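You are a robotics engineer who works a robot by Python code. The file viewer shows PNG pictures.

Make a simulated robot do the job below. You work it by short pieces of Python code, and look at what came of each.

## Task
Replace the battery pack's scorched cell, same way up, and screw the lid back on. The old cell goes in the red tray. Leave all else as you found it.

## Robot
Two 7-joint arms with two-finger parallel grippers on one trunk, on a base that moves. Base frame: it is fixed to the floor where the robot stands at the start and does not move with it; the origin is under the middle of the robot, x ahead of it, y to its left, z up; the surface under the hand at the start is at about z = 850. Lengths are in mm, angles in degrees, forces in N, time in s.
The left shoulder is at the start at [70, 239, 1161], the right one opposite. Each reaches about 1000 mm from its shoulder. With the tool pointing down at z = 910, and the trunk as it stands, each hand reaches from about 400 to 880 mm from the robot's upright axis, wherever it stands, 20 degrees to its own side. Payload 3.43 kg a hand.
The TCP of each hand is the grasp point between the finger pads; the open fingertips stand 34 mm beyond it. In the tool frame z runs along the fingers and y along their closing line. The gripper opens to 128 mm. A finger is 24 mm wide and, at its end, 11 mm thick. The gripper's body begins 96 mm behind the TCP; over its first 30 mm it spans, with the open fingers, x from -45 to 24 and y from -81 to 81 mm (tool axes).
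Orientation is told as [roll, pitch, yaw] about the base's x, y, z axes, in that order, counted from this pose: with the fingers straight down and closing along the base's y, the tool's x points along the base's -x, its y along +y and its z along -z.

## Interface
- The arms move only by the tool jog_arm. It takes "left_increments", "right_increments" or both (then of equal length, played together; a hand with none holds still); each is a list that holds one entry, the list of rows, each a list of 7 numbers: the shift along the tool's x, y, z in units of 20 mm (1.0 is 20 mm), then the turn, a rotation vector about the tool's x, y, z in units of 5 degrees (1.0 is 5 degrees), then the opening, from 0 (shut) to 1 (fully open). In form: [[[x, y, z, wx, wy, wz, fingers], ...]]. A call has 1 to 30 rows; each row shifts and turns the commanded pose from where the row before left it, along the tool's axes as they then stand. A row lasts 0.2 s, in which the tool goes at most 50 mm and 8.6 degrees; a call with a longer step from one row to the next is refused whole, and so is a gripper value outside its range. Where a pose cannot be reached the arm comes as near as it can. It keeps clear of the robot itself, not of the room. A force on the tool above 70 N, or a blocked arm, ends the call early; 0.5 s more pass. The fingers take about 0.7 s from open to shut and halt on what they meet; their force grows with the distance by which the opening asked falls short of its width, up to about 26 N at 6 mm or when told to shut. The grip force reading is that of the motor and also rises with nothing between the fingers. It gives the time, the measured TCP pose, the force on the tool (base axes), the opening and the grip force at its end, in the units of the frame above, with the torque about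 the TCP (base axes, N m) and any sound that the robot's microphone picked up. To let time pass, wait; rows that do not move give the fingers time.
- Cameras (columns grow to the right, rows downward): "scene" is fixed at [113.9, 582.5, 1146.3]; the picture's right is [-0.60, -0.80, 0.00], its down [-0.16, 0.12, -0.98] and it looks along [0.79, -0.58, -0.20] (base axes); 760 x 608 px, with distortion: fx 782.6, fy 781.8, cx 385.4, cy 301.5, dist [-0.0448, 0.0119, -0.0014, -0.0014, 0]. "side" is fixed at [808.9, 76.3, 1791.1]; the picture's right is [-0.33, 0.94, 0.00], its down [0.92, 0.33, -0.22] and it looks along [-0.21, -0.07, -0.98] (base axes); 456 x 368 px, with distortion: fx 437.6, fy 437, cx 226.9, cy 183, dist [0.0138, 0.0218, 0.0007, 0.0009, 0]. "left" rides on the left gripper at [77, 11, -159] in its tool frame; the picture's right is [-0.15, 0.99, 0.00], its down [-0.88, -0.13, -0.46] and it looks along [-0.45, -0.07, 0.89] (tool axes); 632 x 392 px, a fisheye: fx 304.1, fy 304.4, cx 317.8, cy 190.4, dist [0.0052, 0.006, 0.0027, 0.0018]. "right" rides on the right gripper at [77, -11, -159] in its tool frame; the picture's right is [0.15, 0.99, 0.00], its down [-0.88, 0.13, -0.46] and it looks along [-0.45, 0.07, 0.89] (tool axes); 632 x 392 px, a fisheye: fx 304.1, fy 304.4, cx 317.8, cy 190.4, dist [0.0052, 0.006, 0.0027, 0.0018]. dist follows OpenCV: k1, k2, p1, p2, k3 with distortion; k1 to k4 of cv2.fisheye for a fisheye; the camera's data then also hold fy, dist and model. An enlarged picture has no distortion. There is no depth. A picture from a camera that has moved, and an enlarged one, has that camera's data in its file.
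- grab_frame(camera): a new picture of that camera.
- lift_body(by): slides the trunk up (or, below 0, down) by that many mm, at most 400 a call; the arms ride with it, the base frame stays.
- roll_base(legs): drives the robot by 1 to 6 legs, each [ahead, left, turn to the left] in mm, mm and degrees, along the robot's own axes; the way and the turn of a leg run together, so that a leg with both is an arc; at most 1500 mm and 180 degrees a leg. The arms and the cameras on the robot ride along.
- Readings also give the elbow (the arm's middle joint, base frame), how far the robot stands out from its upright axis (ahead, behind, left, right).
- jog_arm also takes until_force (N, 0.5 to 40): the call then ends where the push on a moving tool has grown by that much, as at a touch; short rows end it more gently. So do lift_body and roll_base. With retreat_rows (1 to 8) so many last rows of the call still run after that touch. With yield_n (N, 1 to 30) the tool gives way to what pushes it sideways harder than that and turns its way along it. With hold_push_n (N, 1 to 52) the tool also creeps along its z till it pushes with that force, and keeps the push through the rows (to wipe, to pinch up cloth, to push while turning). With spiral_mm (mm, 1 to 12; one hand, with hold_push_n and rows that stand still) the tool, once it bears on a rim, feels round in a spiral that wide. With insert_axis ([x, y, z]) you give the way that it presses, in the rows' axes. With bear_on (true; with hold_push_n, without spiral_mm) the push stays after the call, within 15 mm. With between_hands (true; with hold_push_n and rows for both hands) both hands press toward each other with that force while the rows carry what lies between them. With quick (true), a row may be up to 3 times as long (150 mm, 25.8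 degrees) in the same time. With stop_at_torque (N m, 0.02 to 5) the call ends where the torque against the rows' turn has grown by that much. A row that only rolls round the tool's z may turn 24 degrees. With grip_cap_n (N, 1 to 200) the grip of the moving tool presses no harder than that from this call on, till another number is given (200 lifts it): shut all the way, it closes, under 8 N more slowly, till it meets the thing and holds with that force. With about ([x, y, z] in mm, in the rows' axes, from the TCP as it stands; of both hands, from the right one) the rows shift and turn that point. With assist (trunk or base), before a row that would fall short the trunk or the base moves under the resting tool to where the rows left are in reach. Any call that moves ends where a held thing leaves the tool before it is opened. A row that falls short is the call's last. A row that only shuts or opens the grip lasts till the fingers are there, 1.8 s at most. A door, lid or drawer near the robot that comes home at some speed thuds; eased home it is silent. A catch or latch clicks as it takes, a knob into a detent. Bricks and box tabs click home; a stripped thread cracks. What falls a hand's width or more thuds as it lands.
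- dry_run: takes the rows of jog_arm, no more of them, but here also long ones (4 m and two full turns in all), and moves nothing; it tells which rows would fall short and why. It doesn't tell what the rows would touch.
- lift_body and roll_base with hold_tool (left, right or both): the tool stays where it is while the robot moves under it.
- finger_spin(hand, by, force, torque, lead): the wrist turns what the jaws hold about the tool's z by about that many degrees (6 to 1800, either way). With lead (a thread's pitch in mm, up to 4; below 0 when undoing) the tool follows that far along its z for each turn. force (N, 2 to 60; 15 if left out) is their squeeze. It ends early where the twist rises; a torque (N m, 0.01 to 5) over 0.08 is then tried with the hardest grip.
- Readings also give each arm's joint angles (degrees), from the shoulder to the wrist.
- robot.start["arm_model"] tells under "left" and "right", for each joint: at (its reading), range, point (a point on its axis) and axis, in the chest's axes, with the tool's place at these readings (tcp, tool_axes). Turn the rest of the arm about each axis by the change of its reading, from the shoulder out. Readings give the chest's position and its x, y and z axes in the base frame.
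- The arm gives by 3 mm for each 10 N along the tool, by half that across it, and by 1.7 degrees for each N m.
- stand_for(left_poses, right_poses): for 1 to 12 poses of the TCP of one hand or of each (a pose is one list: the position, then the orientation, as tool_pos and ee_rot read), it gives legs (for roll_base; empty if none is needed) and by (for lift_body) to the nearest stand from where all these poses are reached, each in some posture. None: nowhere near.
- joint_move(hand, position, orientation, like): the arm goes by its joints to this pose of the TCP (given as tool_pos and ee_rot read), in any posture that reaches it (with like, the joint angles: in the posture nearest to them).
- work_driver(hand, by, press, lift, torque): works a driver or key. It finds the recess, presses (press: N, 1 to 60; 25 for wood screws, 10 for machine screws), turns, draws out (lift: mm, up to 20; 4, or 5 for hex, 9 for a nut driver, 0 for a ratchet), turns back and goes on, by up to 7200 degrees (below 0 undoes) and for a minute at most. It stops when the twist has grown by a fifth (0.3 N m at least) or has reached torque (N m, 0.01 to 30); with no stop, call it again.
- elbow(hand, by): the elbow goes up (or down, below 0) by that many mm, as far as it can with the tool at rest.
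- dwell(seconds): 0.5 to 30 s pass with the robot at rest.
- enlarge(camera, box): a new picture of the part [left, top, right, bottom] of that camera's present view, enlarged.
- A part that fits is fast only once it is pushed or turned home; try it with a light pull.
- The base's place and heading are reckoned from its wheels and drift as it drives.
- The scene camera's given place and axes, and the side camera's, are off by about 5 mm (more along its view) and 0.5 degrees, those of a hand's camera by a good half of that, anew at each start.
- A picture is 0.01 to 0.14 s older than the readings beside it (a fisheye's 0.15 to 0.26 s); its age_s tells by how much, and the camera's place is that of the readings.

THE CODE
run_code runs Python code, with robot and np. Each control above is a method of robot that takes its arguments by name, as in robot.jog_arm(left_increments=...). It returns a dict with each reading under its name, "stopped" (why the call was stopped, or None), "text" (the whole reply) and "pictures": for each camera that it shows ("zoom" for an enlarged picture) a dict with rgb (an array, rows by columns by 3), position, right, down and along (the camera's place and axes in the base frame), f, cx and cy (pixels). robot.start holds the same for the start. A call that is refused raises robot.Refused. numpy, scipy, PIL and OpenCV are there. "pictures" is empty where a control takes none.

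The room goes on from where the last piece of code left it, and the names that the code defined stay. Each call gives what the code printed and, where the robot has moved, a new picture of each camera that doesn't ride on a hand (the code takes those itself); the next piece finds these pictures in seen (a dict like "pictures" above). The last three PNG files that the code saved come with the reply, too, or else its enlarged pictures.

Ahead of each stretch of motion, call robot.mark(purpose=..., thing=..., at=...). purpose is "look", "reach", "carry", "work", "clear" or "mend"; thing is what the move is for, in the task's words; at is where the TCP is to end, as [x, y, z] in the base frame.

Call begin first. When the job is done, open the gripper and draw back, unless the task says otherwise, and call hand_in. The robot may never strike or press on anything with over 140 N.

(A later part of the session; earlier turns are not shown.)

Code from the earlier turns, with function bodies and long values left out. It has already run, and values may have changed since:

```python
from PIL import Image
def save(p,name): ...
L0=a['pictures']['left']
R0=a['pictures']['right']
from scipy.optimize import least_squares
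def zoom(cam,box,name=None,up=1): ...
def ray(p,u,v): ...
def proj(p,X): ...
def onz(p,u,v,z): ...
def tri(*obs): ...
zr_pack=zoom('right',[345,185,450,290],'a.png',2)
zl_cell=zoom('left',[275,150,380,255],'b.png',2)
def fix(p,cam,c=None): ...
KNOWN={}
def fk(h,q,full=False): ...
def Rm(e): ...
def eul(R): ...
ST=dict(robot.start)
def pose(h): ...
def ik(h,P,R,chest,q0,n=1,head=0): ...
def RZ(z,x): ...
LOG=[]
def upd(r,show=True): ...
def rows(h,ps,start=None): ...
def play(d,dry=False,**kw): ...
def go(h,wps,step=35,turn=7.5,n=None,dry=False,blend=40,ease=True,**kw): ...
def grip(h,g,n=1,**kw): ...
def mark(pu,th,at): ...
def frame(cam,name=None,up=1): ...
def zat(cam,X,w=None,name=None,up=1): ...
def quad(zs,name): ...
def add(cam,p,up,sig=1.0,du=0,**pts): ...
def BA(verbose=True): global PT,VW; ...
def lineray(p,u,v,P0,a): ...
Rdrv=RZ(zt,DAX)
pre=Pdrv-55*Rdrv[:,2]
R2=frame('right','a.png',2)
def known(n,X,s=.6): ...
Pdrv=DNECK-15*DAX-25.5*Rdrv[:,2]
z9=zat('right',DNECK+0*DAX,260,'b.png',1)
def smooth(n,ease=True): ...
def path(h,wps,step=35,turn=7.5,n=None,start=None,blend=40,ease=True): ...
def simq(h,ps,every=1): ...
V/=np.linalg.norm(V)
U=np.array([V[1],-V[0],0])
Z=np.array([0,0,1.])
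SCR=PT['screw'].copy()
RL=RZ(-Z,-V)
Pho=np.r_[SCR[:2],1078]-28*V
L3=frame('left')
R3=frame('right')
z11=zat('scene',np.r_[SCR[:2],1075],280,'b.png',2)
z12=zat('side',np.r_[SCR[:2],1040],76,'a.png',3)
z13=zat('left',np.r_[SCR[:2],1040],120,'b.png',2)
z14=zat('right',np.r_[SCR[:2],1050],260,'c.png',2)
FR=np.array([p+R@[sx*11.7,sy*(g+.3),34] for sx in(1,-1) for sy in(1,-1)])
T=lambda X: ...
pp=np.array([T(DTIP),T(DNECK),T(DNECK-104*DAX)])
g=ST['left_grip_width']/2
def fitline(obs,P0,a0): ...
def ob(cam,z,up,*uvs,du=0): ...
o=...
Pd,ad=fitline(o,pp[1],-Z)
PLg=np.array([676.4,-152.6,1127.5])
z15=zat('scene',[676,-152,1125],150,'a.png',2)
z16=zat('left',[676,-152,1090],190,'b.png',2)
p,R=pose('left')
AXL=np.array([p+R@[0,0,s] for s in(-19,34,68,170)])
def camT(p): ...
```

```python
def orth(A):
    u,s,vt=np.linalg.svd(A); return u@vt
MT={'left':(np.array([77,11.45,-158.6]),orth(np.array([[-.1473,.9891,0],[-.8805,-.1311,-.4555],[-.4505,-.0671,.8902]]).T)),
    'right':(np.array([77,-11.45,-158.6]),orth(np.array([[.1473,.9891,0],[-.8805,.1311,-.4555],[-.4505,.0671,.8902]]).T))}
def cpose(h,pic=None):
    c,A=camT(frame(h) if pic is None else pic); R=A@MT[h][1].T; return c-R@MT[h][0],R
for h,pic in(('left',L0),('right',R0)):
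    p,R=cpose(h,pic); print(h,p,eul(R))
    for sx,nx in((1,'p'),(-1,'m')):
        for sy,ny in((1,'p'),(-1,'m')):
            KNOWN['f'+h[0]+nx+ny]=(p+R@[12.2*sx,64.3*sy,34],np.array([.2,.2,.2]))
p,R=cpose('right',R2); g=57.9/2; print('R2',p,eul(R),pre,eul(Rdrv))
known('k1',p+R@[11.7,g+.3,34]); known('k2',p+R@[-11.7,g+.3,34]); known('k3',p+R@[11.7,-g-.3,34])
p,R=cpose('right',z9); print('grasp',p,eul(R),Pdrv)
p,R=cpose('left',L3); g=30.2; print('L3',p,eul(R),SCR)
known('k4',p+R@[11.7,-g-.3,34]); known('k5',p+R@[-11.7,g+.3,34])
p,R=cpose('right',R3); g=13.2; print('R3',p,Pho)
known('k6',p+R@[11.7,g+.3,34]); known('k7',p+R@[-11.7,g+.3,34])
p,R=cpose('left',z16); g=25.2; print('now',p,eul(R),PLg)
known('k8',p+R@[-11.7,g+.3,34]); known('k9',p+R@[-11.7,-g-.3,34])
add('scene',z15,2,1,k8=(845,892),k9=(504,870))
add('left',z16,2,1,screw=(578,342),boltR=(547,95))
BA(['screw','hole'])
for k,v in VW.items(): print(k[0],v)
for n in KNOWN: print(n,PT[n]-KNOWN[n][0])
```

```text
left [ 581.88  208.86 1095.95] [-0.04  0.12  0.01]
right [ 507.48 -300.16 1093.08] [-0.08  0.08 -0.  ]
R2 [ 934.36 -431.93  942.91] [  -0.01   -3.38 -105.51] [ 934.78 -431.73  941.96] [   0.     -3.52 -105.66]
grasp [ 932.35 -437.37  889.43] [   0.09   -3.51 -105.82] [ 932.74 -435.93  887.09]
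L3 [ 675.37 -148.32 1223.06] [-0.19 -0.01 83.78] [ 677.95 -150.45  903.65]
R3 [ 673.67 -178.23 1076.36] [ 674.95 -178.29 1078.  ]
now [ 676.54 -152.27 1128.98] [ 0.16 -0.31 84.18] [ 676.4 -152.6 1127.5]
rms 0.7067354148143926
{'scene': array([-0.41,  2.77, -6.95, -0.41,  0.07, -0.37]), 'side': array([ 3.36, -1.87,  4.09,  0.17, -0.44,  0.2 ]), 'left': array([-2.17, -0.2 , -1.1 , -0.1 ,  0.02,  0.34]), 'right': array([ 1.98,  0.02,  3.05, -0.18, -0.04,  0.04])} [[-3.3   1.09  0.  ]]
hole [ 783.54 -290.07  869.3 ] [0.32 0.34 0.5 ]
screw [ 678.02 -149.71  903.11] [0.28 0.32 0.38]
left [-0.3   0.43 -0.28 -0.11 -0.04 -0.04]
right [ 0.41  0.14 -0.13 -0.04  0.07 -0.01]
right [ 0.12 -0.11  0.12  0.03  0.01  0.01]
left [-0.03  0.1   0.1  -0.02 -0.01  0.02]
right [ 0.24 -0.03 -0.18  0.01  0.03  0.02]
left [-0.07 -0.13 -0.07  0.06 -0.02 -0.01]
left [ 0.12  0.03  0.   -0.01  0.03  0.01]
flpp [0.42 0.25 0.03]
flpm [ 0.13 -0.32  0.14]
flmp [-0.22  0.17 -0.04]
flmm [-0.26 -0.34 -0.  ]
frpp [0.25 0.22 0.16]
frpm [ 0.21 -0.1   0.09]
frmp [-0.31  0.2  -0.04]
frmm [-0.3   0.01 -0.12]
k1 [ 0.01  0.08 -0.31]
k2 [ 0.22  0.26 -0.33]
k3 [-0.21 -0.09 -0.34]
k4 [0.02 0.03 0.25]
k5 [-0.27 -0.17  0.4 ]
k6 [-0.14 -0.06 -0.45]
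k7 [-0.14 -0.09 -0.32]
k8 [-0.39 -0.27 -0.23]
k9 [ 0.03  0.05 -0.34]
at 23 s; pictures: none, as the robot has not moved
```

```python
pose=lambda h: cpose(h)
Pdrv_meas,Rdrv_meas=cpose('right',z9)
o=ob('scene',z11,2,(736,1151),(739.5,1081),(764,685),(791.5,270))+ob('right',z14,2,(731,109),(629,767),(557.5,1212))+ob('left',z13,2,(629,600),(630.5,965))+ob('side',z12,3,(815,700),(688,553),(409,220))+ob('left',z16,2,(593,490),(608,925))
Pd,ad=fitline(o,pp[1],-Z); p,R=pose('left'); print(R.T@(Pd-p),np.degrees(R.T@ad))
if np.linalg.norm((R.T@(Pd-p))[:2])<1.0:
    r=grip('left',0,grip_cap_n=200)
    if 28<r['left_grip_width']<36:
        mark('clear','screwdriver',Pho)
        r=grip('right',50)
    z17=zat('scene',np.r_[SCR[:2],1060],260,'a.png',2)
    z18=zat('left',[676,-152,1090],190,'b.png',2)
    p,R=pose('left'); print(p,eul(R))
    AXL=np.array([p+R@[0,0,s] for s in(-19,34,69,171)])
    print(proj(fix(z17,'scene'),AXL)*2+.5,proj(fix(z18,'left'),AXL)*2+.5,sep='\n')
```

```text
res [ 0.23  0.05  0.05  0.42  0.53  0.28  0.51 -0.35 -0.3   0.28  0.21  0.65
  0.41  0.52]
s [102.37  86.75   0.35 -86.62  85.64  -1.91 -93.75  59.38 -89.25  92.22
  29.21 -83.21  42.48 -88.51]
[-0.1   0.54 69.26] [ 0.49 -0.04 57.29]
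stopped: None clock 23.3
  > left_mean force: [-0.88, 0.18, 0.33]
  > right_mean force: [1.01, 0.02, -0.85]
  > left joints allow a turn about the tool's z of: [170.0, -200.0]
  left [ 677.4 -152.8 1129.9] [ 0.2 -0.3 84.1] [-1.4  1.2  0.3] [ 0.   -0.03 -0.01] 32.8 26.3 [102.4   1.9 -95.2 100.1 -78.5  83.5   1. ]
stopped: None clock 23.9
  > left_mean force: [-0.32, 0.62, 0.06]
  > right_mean force: [0.61, -0.44, -0.27]
  > right joints allow a turn about the tool's z of: [150.0, -300.0]
  right [ 672.5 -178.4 1076.8] [154.7 -89.7 -70.7] [-0.1  0.1  0.7] [ 0.02 -0.02 -0.04] 50.4 0.1 [ 24.7  58.  -44.3 116.  -31.8  39.3  89.2]
[ 676.46 -152.87 1127.73] [ 0.14 -0.34 84.22]
[[ 796.23  165.43]
 [ 777.57  439.81]
 [ 765.49  617.4 ]
 [ 731.34 1119.26]]
[[634.46 894.83]
 [627.42 664.97]
 [624.3  562.86]
 [618.55 375.21]]
at 24 s; pictures: scene, side, a.png, b.png
```

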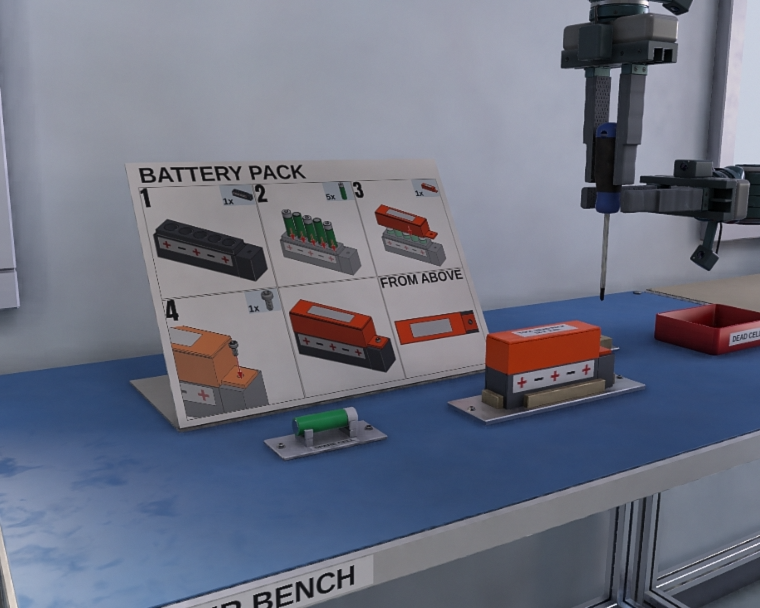

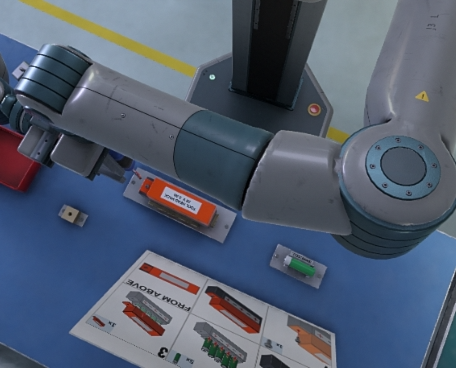

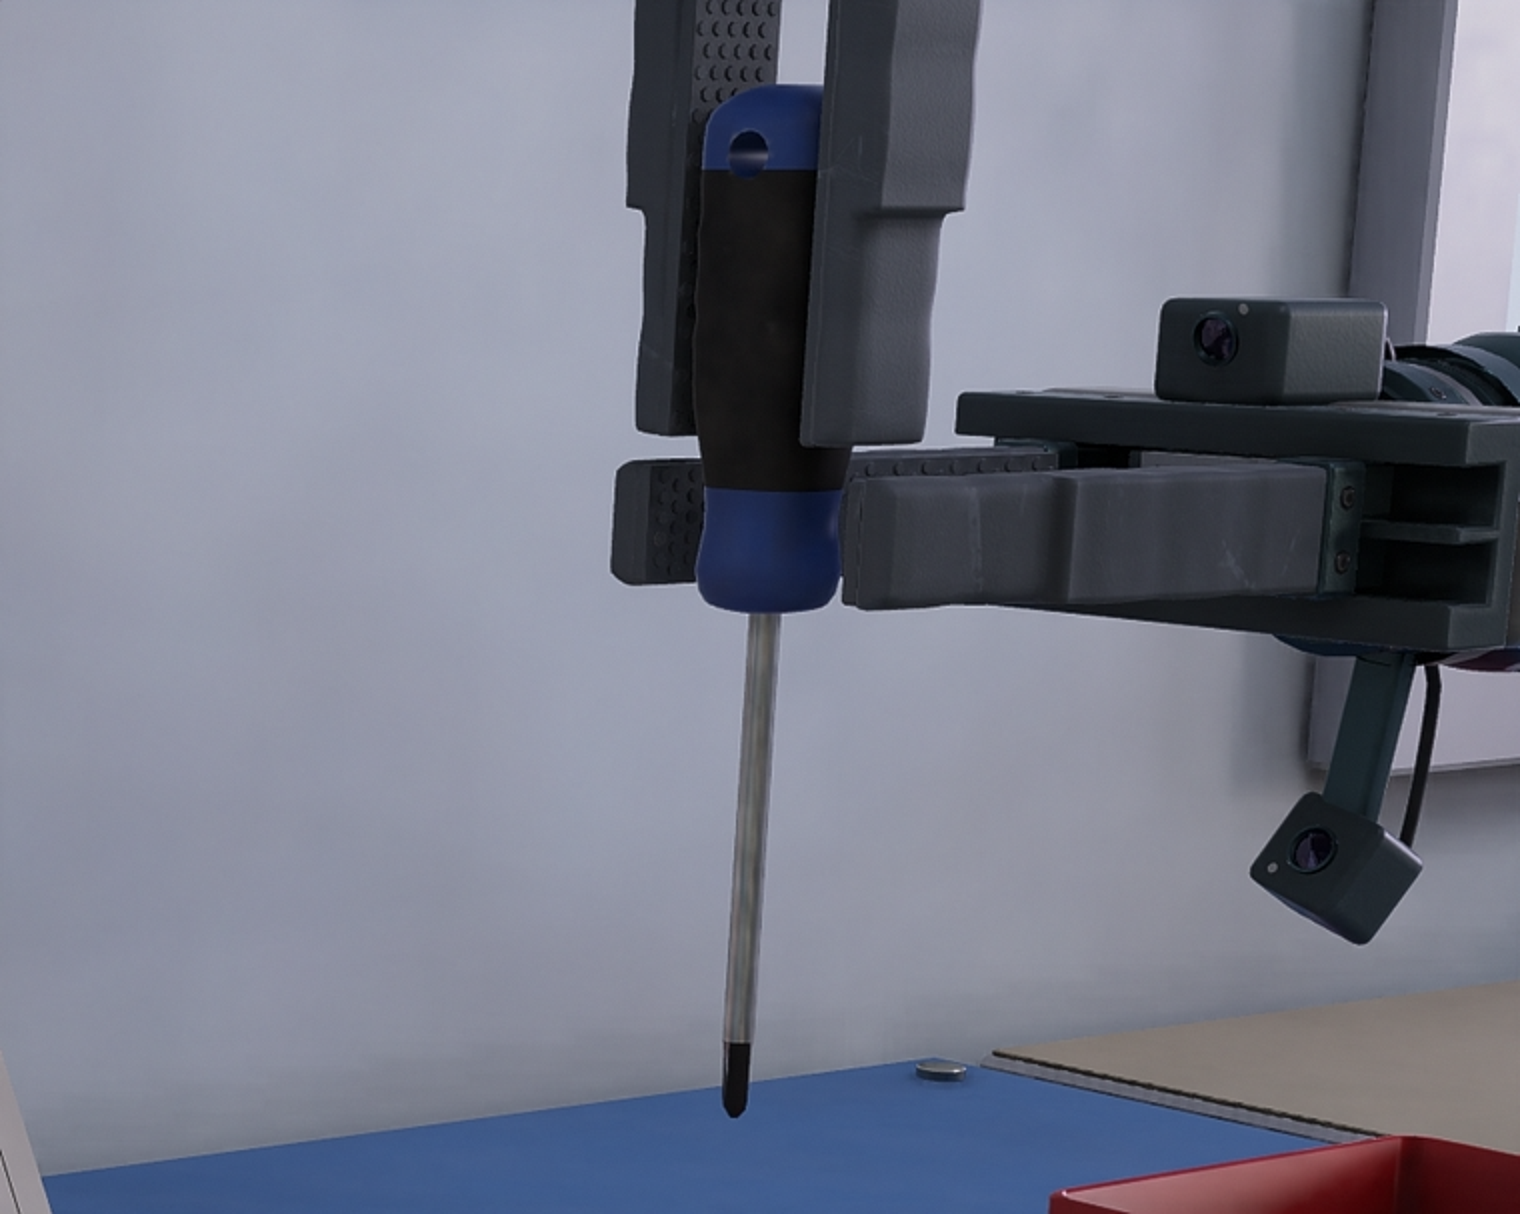

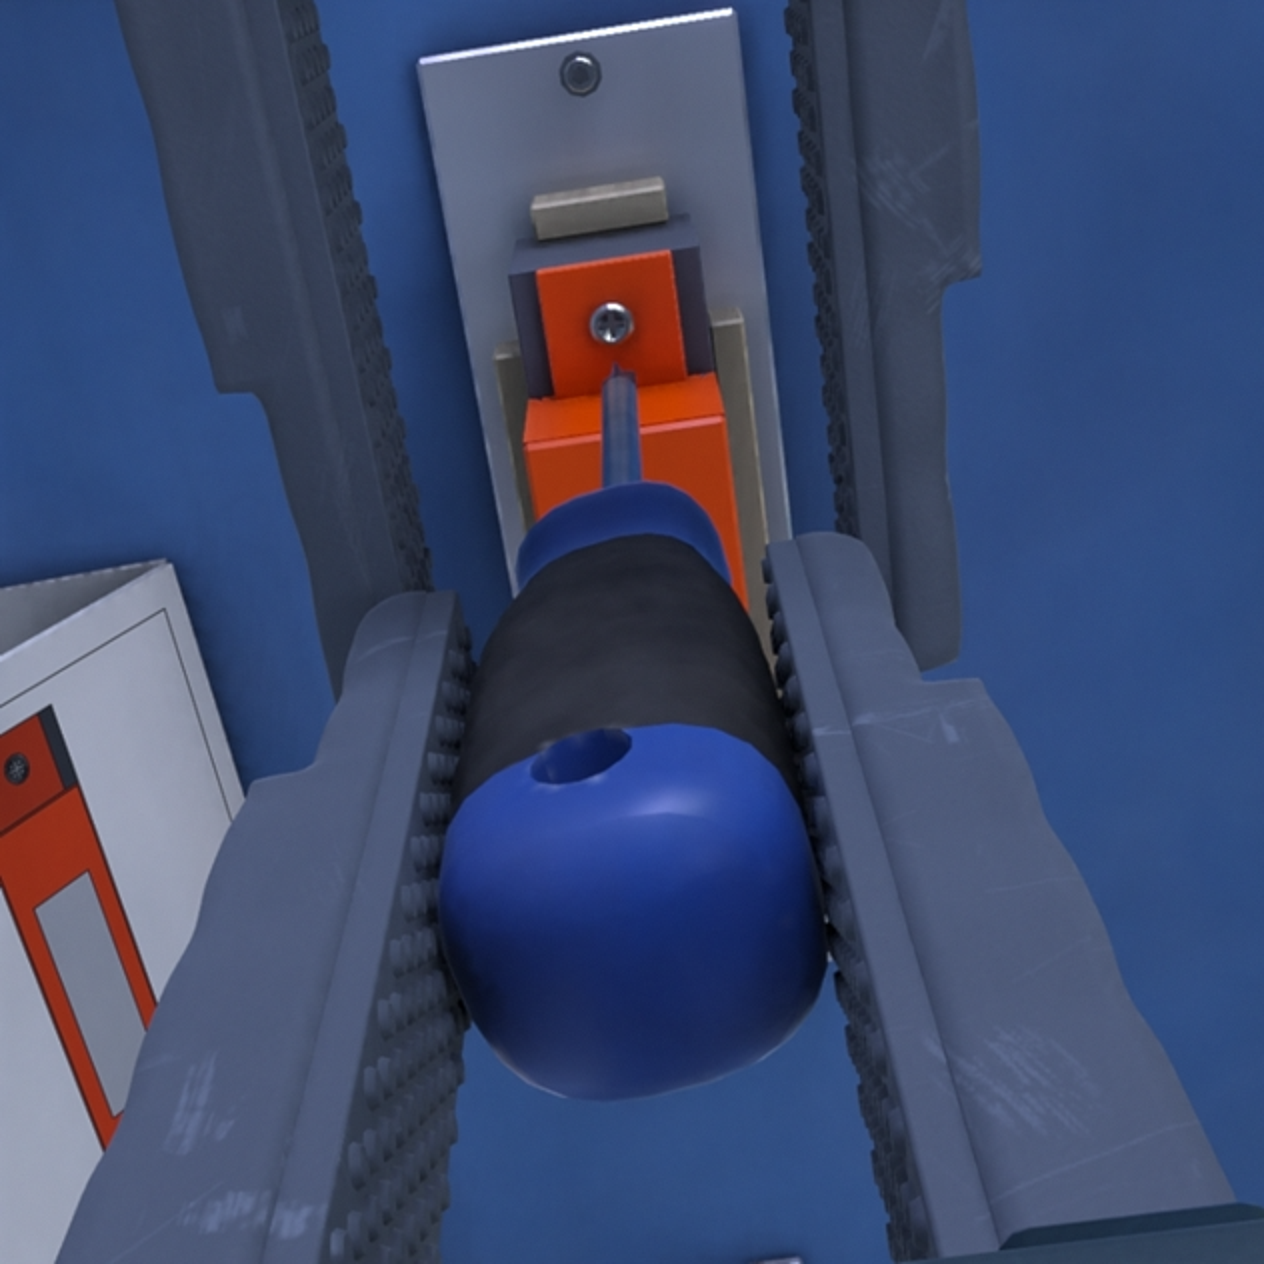

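```python
HO_L=pose('left'); HO_R=pose('right')
SCR=PT['screw'].copy(); TIP=np.array([.8,0,170.6])
PLs=np.r_[SCR[:2],903.5+6]-RL@TIP
zt=V*np.cos(np.radians(28))-Z*np.sin(np.radians(28)); Rpark=RZ(zt,U); Ppark=SCR-175*zt
pr=path('right',[(HO_R[0]-60*V,None,50,25),(Ppark,Rpark,30)])
pl=path('left',[(PLs,RL,0)],step=9)
pl=[(HO_L[0],HO_L[1],0)]*(len(pr)-len(pl))+pl
print(len(pr),Ppark,PLs)
r=play({'right':pr,'left':pl},dry=True)
if 'every row is in reach' in r['text']:
    mark('reach','lid screw',PLs)
    r=play({'right':pr,'left':pl})
    p,R=pose('left'); print(p,eul(R),p+R@TIP); print(pose('right')[0])
    z19=zat('right',SCR+[0,0,5],60); z20=zat('left',SCR,60); quad([z19,z20],'a.png')
    z21=zat('side',SCR,50,'b.png',2)
```

```text
18 [ 661.46 -303.34  985.27] [ 678.1  -148.92 1080.1 ]
18 rows; every row is in reach
stopped: None clock 28.0
  > left joints allow a turn about the tool's z of: [170.0, -200.0]
  > right joints allow a turn about the tool's z of: [170.0, -200.0]
  left [ 678.3 -150.9 1079.5] [ 0.1  0.3 83.7] [ 0.2 -0.4  0.1] [-0.01  0.   -0.03] 32.9 26.7 [ 98.5   2.5 -98.3 101.4 -83.3  80.3   1.3]
  right [ 663.6 -302.   986.8] [-61.9   0.1 173.7] [-0.2  0.1  0.2] [-0.04  0.   -0.01] 31.3 0.0 [ 14.   65.3 -28.6 112.3 -60.2  55.4  18. ]
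[ 678.29 -148.42 1080.5 ] [ 0.18  0.35 83.73] [ 677.55 -150.19  909.91]
[ 663.04 -303.09  987.57]
at 28 s; pictures: scene, side, a.png, b.png
```

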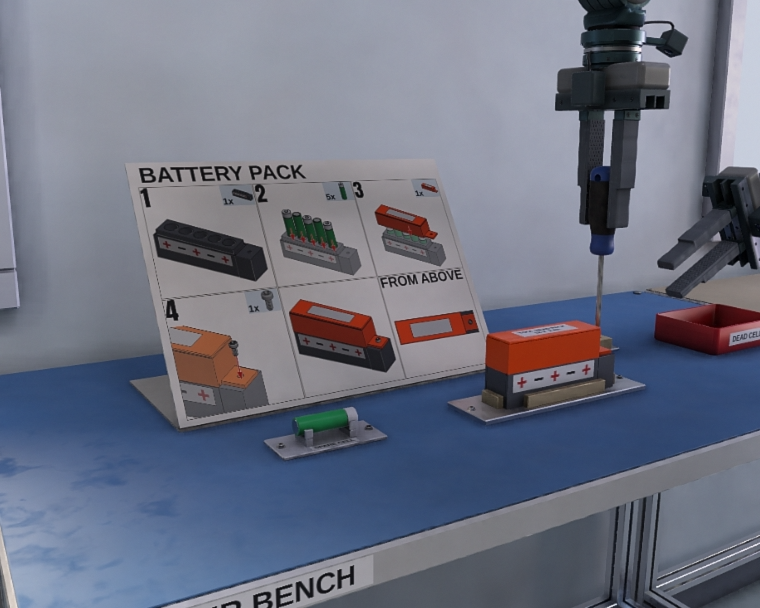

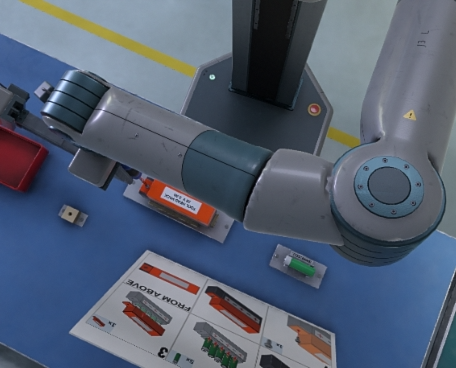

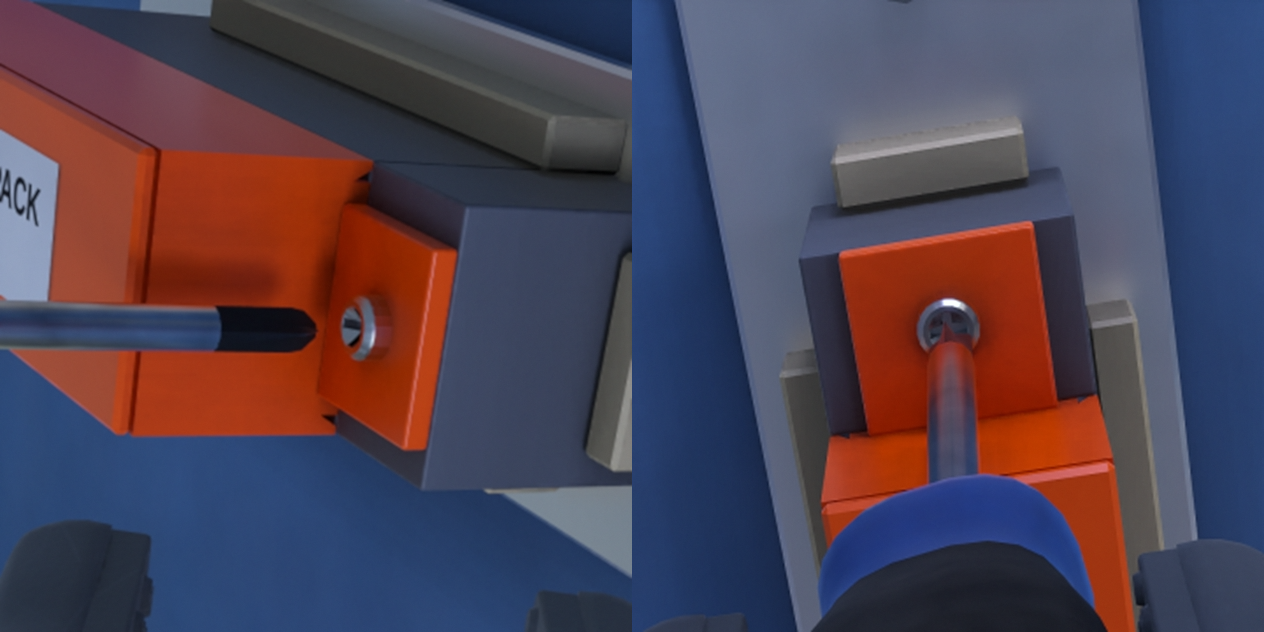

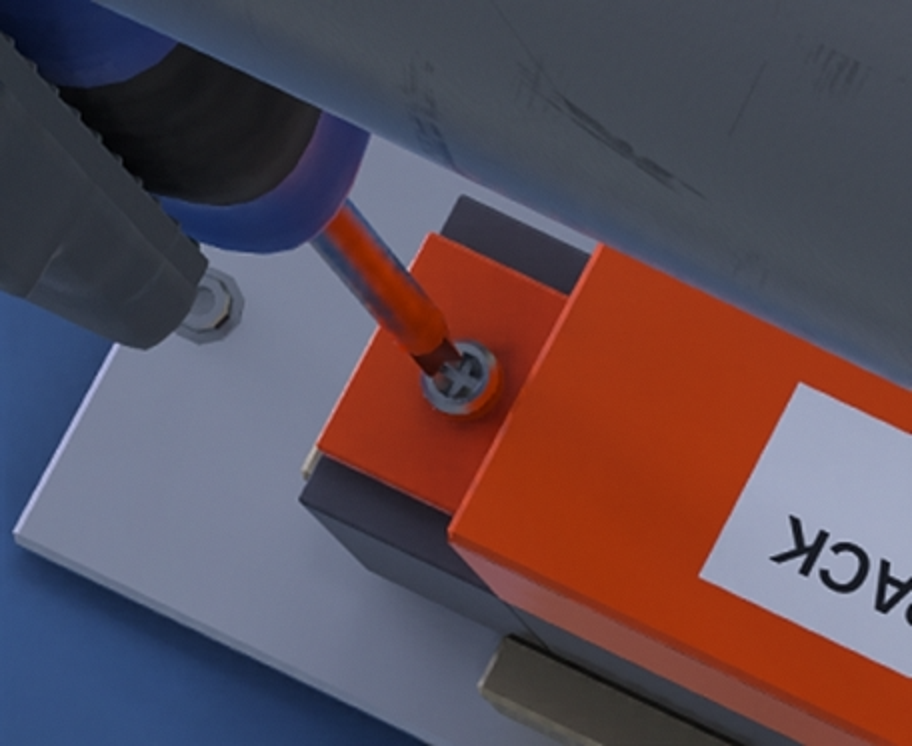

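```python
h0,e=tri(*(ob('right',z19,1,(353,328))+ob('left',z20,1,(948,328),du=632)+ob('side',z21,2,(459,378)))); print(h0,e)
Pd,ad=fitline(ob('right',z19,1,(317,331),(219,329),(5,324.5))+ob('left',z20,1,(951,370),(953.5,470),du=632)+ob('side',z21,2,(430,348),(331,222)),h0,-Z); print(Pd-h0,np.degrees(ad))
if np.linalg.norm(Pd-h0)<1.6:
    mark('work','lid screw',PLs-[0,0,6])
    r=upd(robot.work_driver(hand='left',by=-1080,press=10,lift=4),'left')
    p,R=pose('left'); print(p,eul(R),p+R@TIP)
    z19=zat('right',SCR+[0,0,5],60); z20=zat('left',SCR,60); quad([z19,z20],'a.png')
```

```text
[ 677.95 -149.46  901.72] [0.13 0.32 0.25]
res [ 0.08  0.03 -0.04 -0.27  0.13 -0.1   0.03]
s [ -6.37 -21.38 -52.06 -29.73 -73.35 -12.62 -74.18]
[-0.31 -1.55  0.  ] [  0.02  -1.19 -57.28]
stopped: None clock 88.7
  > turned: -563.0
  left [ 679.6 -148.1 1079. ] [   0.2   -0.4 -151.1] [-1.5  0.3 -0.5] [-0.01 -0.03  0.03] 32.8 26.3 [ 91.7   3.2 -90.9 101.4 -88.5  88.4 126.9]
[ 678.77 -147.02 1078.44] [   0.18   -0.43 -151.08] [ 678.62 -147.71  907.84]
at 89 s; pictures: scene, side, a.png
```

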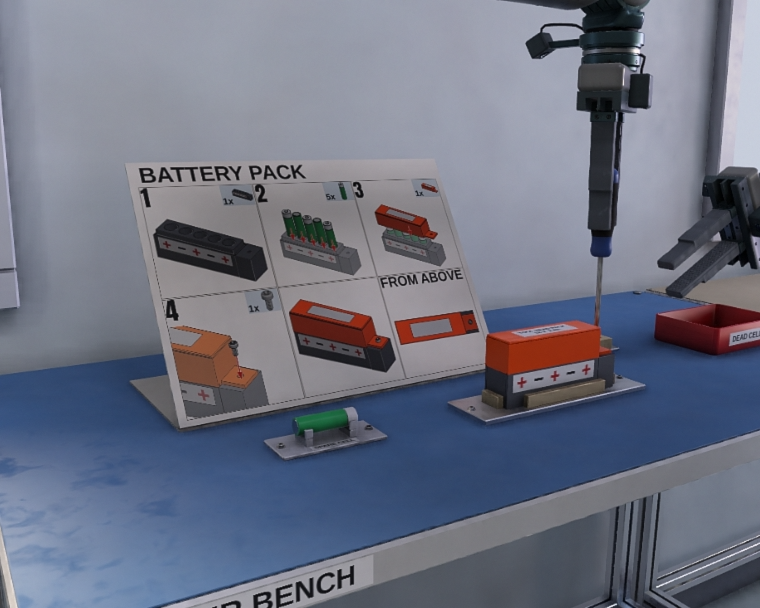

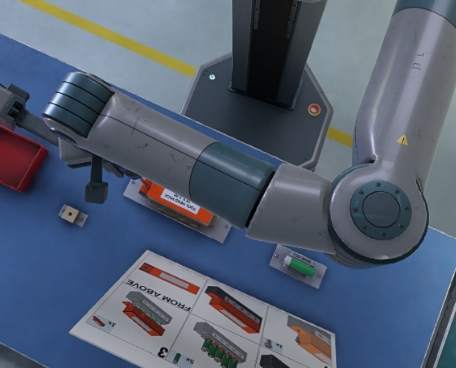

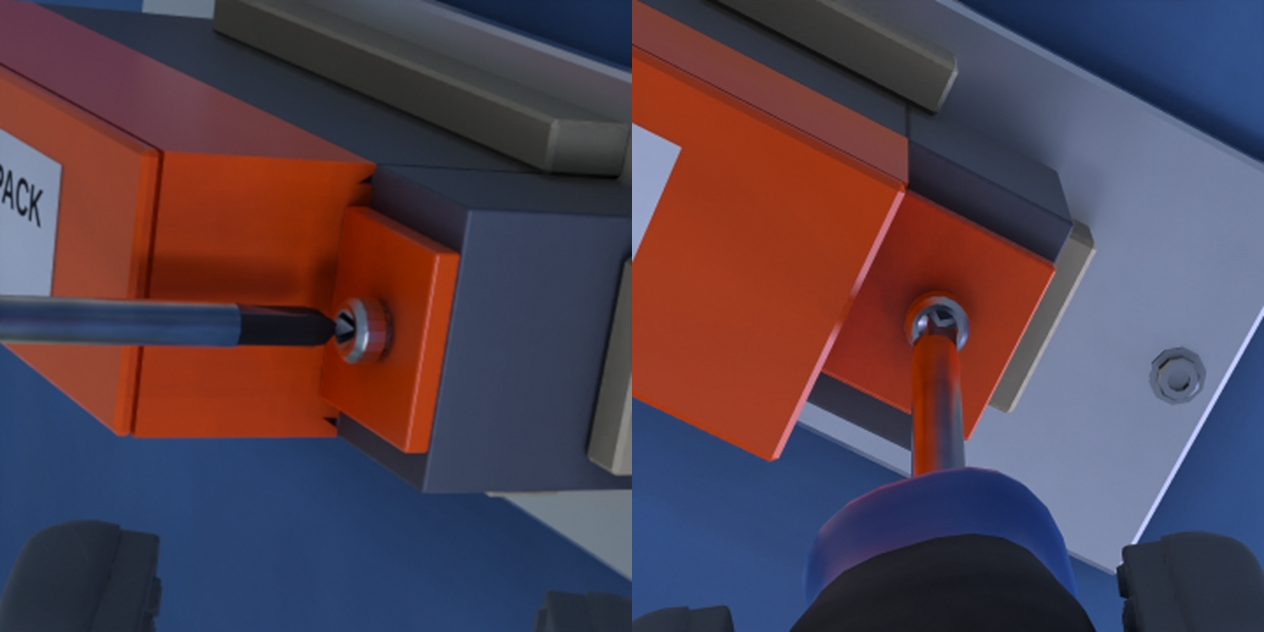

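```python
h1,e=tri(*(ob('right',z19,1,(346.5,330))+ob('left',z20,1,(942,326),du=632))); print(h1,e)
Pd,ad=fitline(ob('right',z19,1,(337,328),(239,325),(5,319))+ob('left',z20,1,(936.5,360),(938,465),du=632),h1,-Z); print(Pd-h1,np.degrees(ad))
print(LOG[-1])
if np.linalg.norm(Pd-h1)<1.9:
    r=upd(robot.work_driver(hand='left',by=-1440,press=10,lift=4),'left')
    p,R=pose('left'); print(p,eul(R),p+R@TIP)
    z19=zat('right',SCR+[0,0,5],60); z20=zat('left',SCR,60); quad([z19,z20],'a.png')
```

```text
[ 677.91 -149.34  903.65] [0.22 0.22]
res [-0.02  0.03 -0.01  0.   -0.  ]
s [ -1.14 -16.44 -50.41 -19.31 -68.19]
[-0.08  0.8   0.  ] [ -0.22  -0.63 -57.29]
clock: 88.7
left_tool_pos: [679.6, -148.1, 1079.0]
left_ee_rot: [0.2, -0.4, -151.1]
left_ft_force: [-1.5, 0.3, -0.5]
left_moment: [-0.01, -0.03, 0.03]
left_grip_width: 32.8
left_grip_force: 26.3
left_joint angles: [91.7, 3.2, -90.9, 101.4, -88.5, 88.4, 126.9]
left_elbow: [689.6, 195.5, 1318.3]
right_tool_pos: [663.6, -302.3, 986.9]
right_ee_rot: [-61.8, 0.1, 173.8]
right_ft_force: [-1.0, 0.6, 0.6]
right_moment: [0.01, -0.01, -0.01]
right_grip_width: 31.3
right_grip_force: 0.1
right_joint angles: [14.0, 65.4, -28.5, 112.4, -60.2, 55.4, 18.1]
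right_elbow: [336.0, -662.5, 1131.2]
trunk travel left (down, up): [-790.0, 150.0]
robot x, y, heading: [192.4, -38.5, 0.5]
stands out: [584.0, 299.0, 306.0, 711.0]
chest position: [195.8, -40.4, 1309.3]
chest axes: [[1.0, 0.001, -0.0036], [-0.001, 1.0, 0.0022], [0.0036, -0.0022, 1.0]]
turned: -563.0
stopped: None clock 136.8
  > turned: -908.0
  left [ 678.  -149.4 1079.2] [   0.    -0.2 -170.8] [ 1.4 -0.4 -0.9] [-0.03  0.02 -0.01] 32.6 26.4 [ 85.4   2.5 -83.7 101.2 -93.4  96.7 107.3]
[ 678.23 -148.03 1080.61] [   0.03   -0.16 -170.74] [ 678.56 -148.07  910.01]
at 137 s; pictures: scene, side, a.png
```

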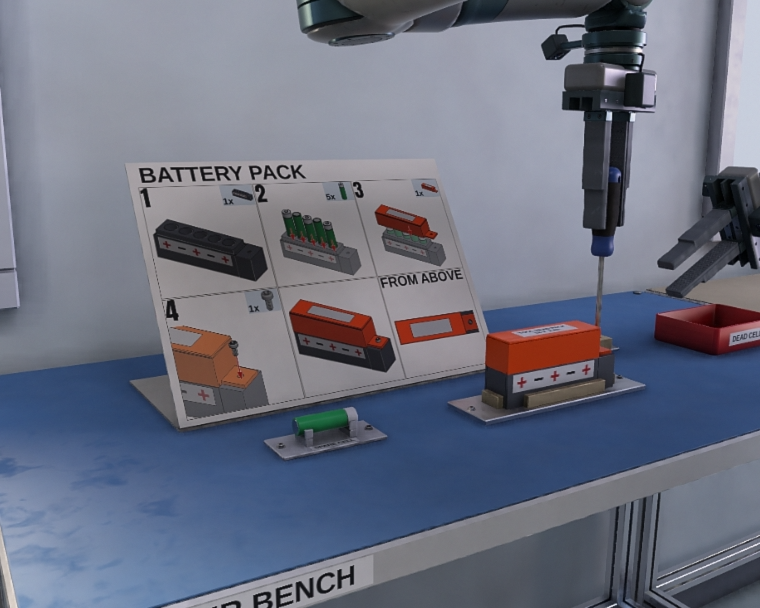

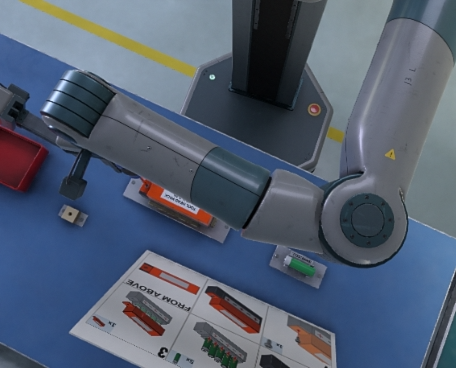

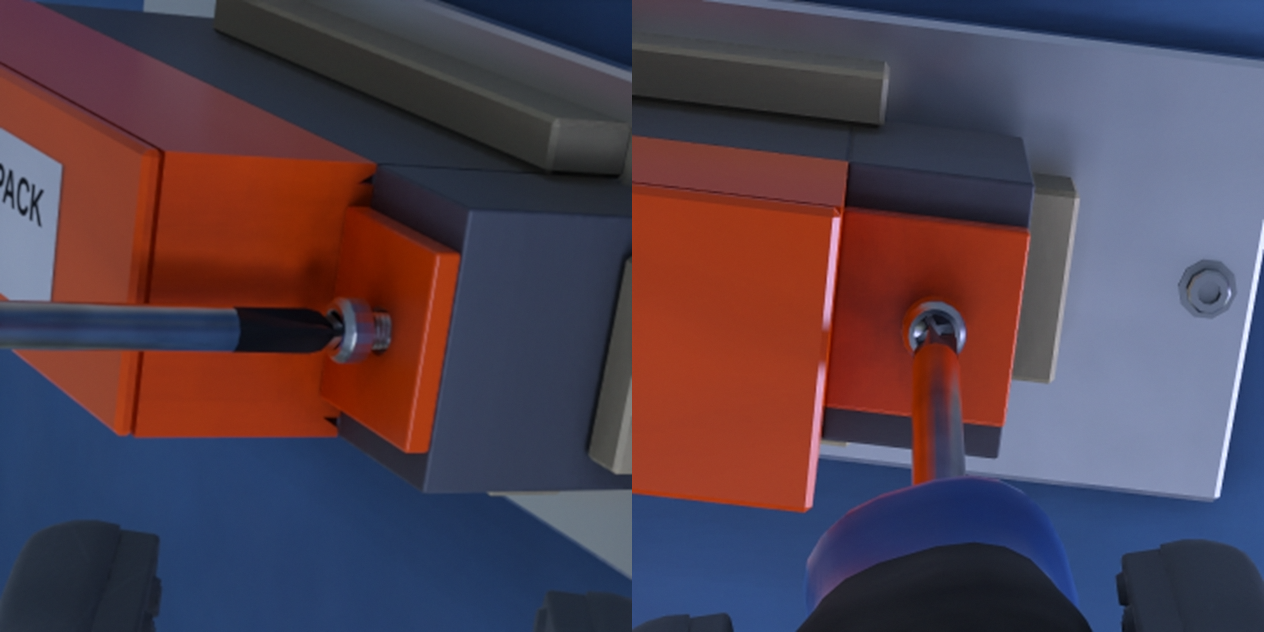

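```python
h2,e=tri(*(ob('right',z19,1,(338,330))+ob('left',z20,1,(937,329),du=632))); print(h2,e)
Pd,ad=fitline(ob('right',z19,1,(337,332),(238,330),(5,325))+ob('left',z20,1,(936,370),(940,480),du=632),h2,-Z); print(Pd-h2,np.degrees(ad))
za=zat('right',SCR+[0,0,3],24); zb=zat('left',SCR,24); quad([za,zb],'a.png')
print(za['f'],np.linalg.norm(SCR-za['position']))
```

```text
[ 677.73 -148.75  904.74] [0.24 0.24]
res [ 0.01 -0.01  0.    0.   -0.  ]
s [ -0.   -15.55 -49.51 -19.89 -70.41]
[-0.57  0.32  0.  ] [ -0.08  -0.   -57.3 ]
2357.6 344.03686586931764
at 137 s; pictures: a.png
```

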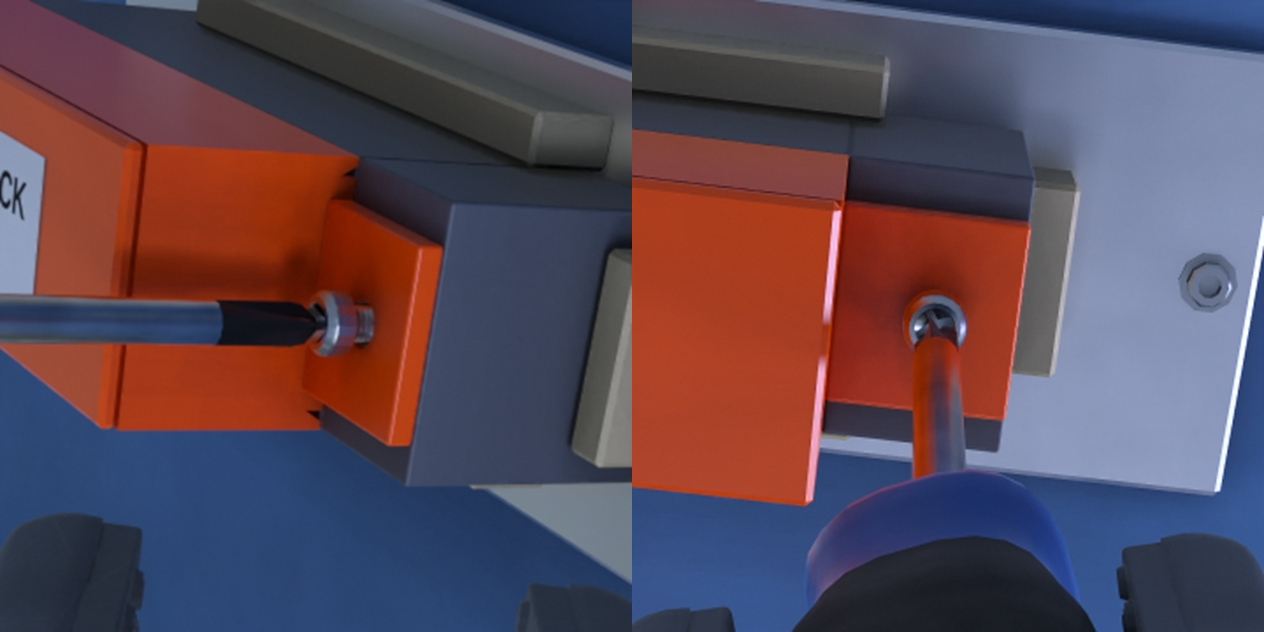

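```python
z22=zat('scene',np.r_[SCR[:2],1020],260,'a.png',2)
p,R=pose('left'); print(p,eul(R),pose('right')[0],ST['left_tool_pos'])
AXL=np.array([p+R@[0,0,s] for s in(-19,34,69,171)])
print(proj(fix(z22,'scene'),AXL)*2+.5)
print(proj(fix(z19,'right'),np.array([PT[k] for k in('lab_fr','lid_fr','lid_nr','tab_f','tab_n','body_nr')])))
```

```text
[ 678.23 -148.03 1080.61] [   0.03   -0.16 -170.74] [ 663.03 -303.3   987.66] [678.0, -149.4, 1079.2]
[[ 774.89  205.21]
 [ 758.25  474.37]
 [ 747.49  648.56]
 [ 717.07 1140.7 ]]
[[ 57.61 163.67]
 [141.28 151.41]
 [114.26 432.53]
 [433.66 249.83]
 [403.73 449.52]
 [416.86 489.75]]
at 137 s; pictures: a.png
```

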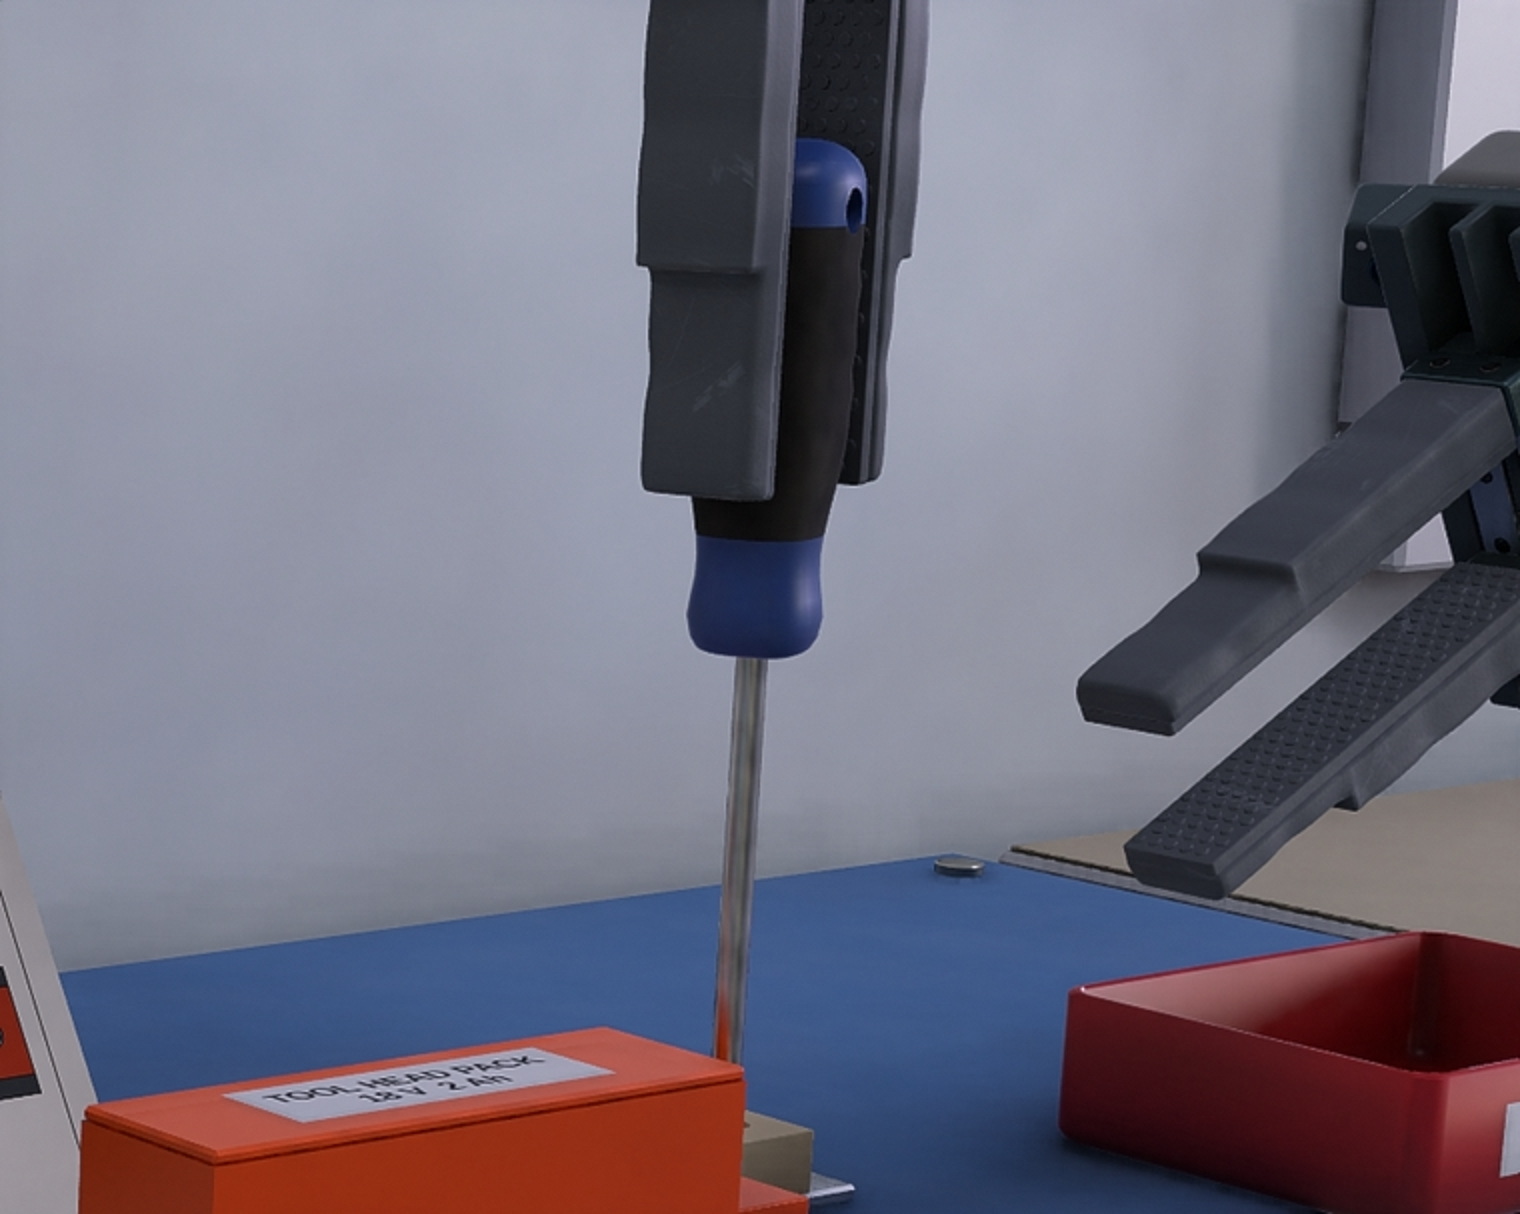

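```python
zz=zoom('scene',[200,280,300,370],'b.png',1)
r=upd(robot.work_driver(hand='left',by=-1080,press=10,lift=4),'left')
p,R=pose('left'); print(p,eul(R),p+R@TIP)
z19=zat('right',SCR+[0,0,5],60); z20=zat('left',SCR,60); quad([z19,z20],'a.png')
```

```text
stopped: it comes no further out clock 173.5
  > turned: -727.0
  left [ 679.2 -149.  1081. ] [  0.   -0.2 173.2] [-0.3 -0.1 -1. ] [-0.01  0.02  0.  ] 32.6 26.3 [ 84.7   2.4 -82.7 101.  -93.9  97.9  91.3]
[ 678.35 -148.72 1080.28] [  0.01  -0.14 173.36] [ 678.73 -148.8   909.68]
at 174 s; pictures: scene, side, b.png, a.png
```

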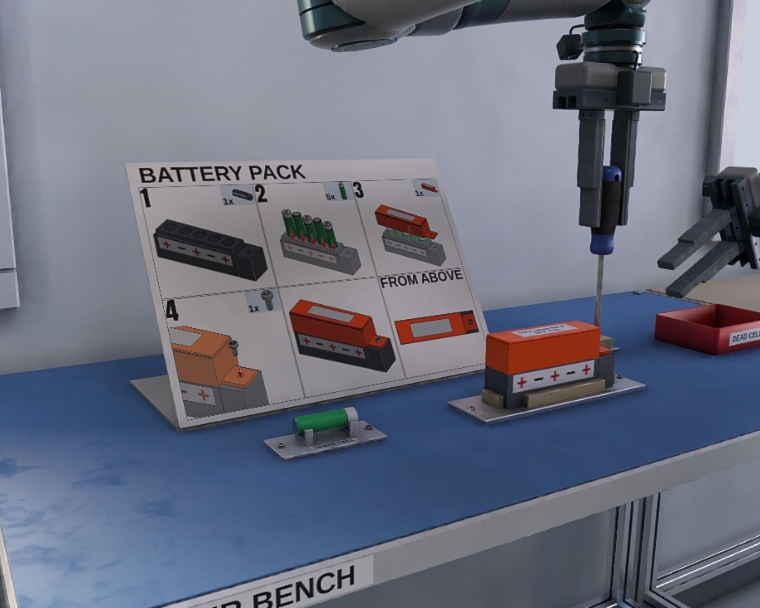

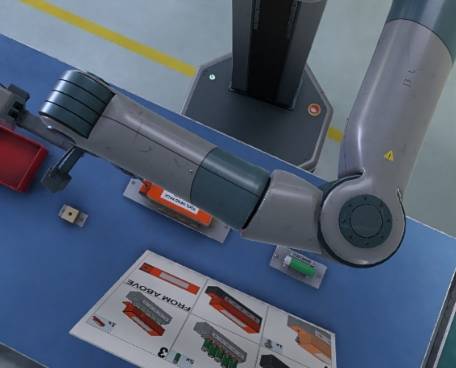

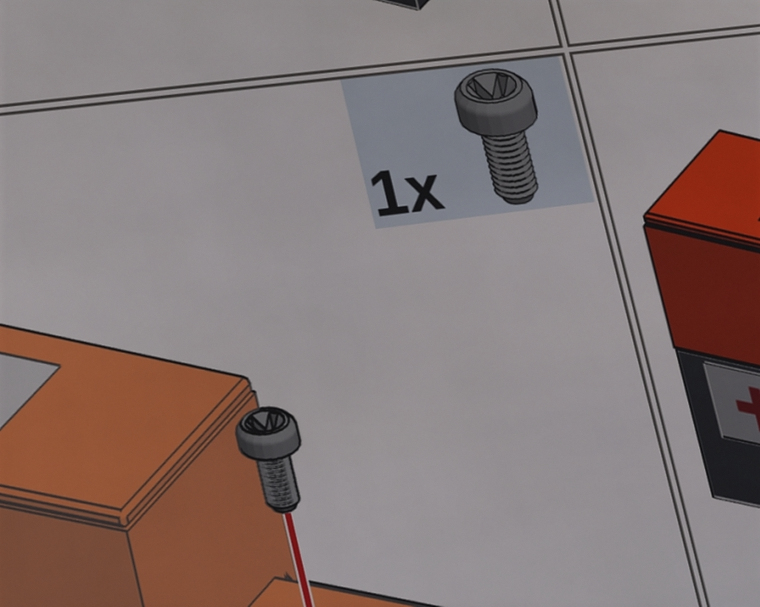

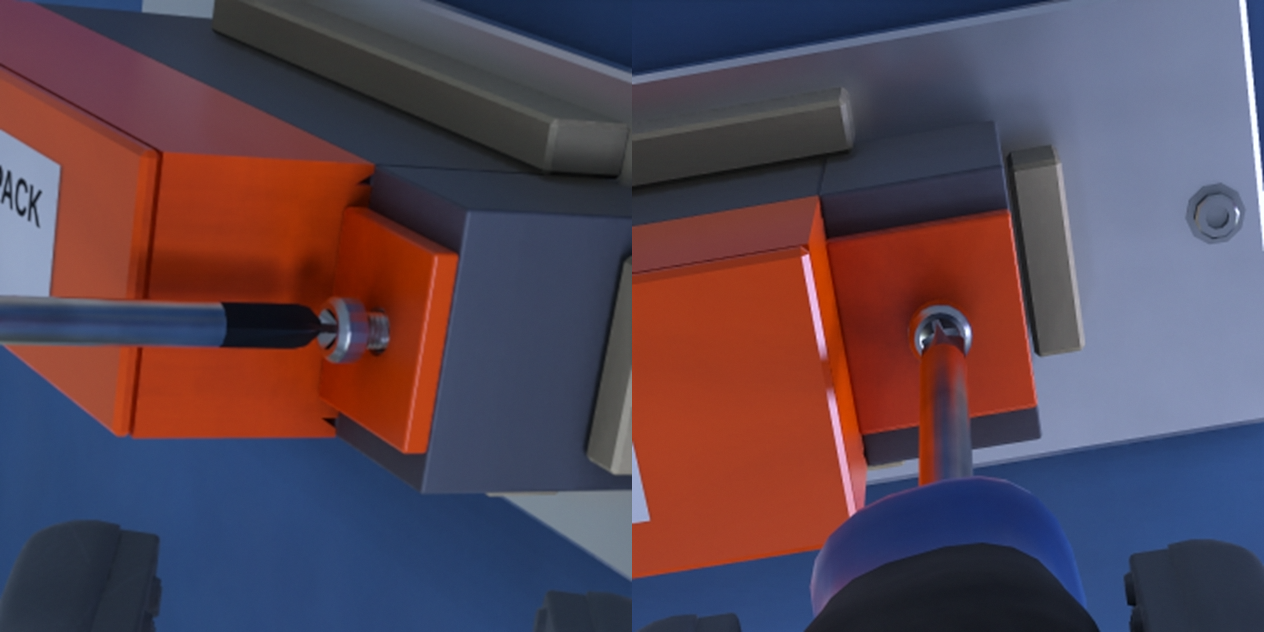

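```python
zprev=z19
r=upd(robot.work_driver(hand='left',by=-540,press=10,lift=4),'left')
p,R=pose('left'); print(p,eul(R),p+R@TIP)
z19=zat('right',SCR+[0,0,5],60); z20=zat('left',SCR,60); quad([z19,z20],'a.png')
def crop(z,box,up): return np.array(Image.fromarray(z['rgb']).crop(box).resize(((box[2]-box[0])*up,(box[3]-box[1])*up),Image.BICUBIC))
Image.fromarray(np.vstack([crop(z,(260,280,480,380),5) for z in(zprev,z19)])).save('b.png')
```

```text
stopped: None clock 224.0
  > turned: -130.0
  left [ 678.9 -148.8 1081.2] [   0.1   -0.2 -142.7] [-0.3 -0.4 -1.3] [ 0.   -0.01 -0.01] 32.6 25.9 [ 83.1   2.3 -81.  101.3 -95.2  99.7 135.3]
[ 678.48 -148.92 1079.75] [   0.02   -0.04 -142.64] [ 679.05 -148.55  909.15]
at 224 s; pictures: scene, side, a.png, b.png
```

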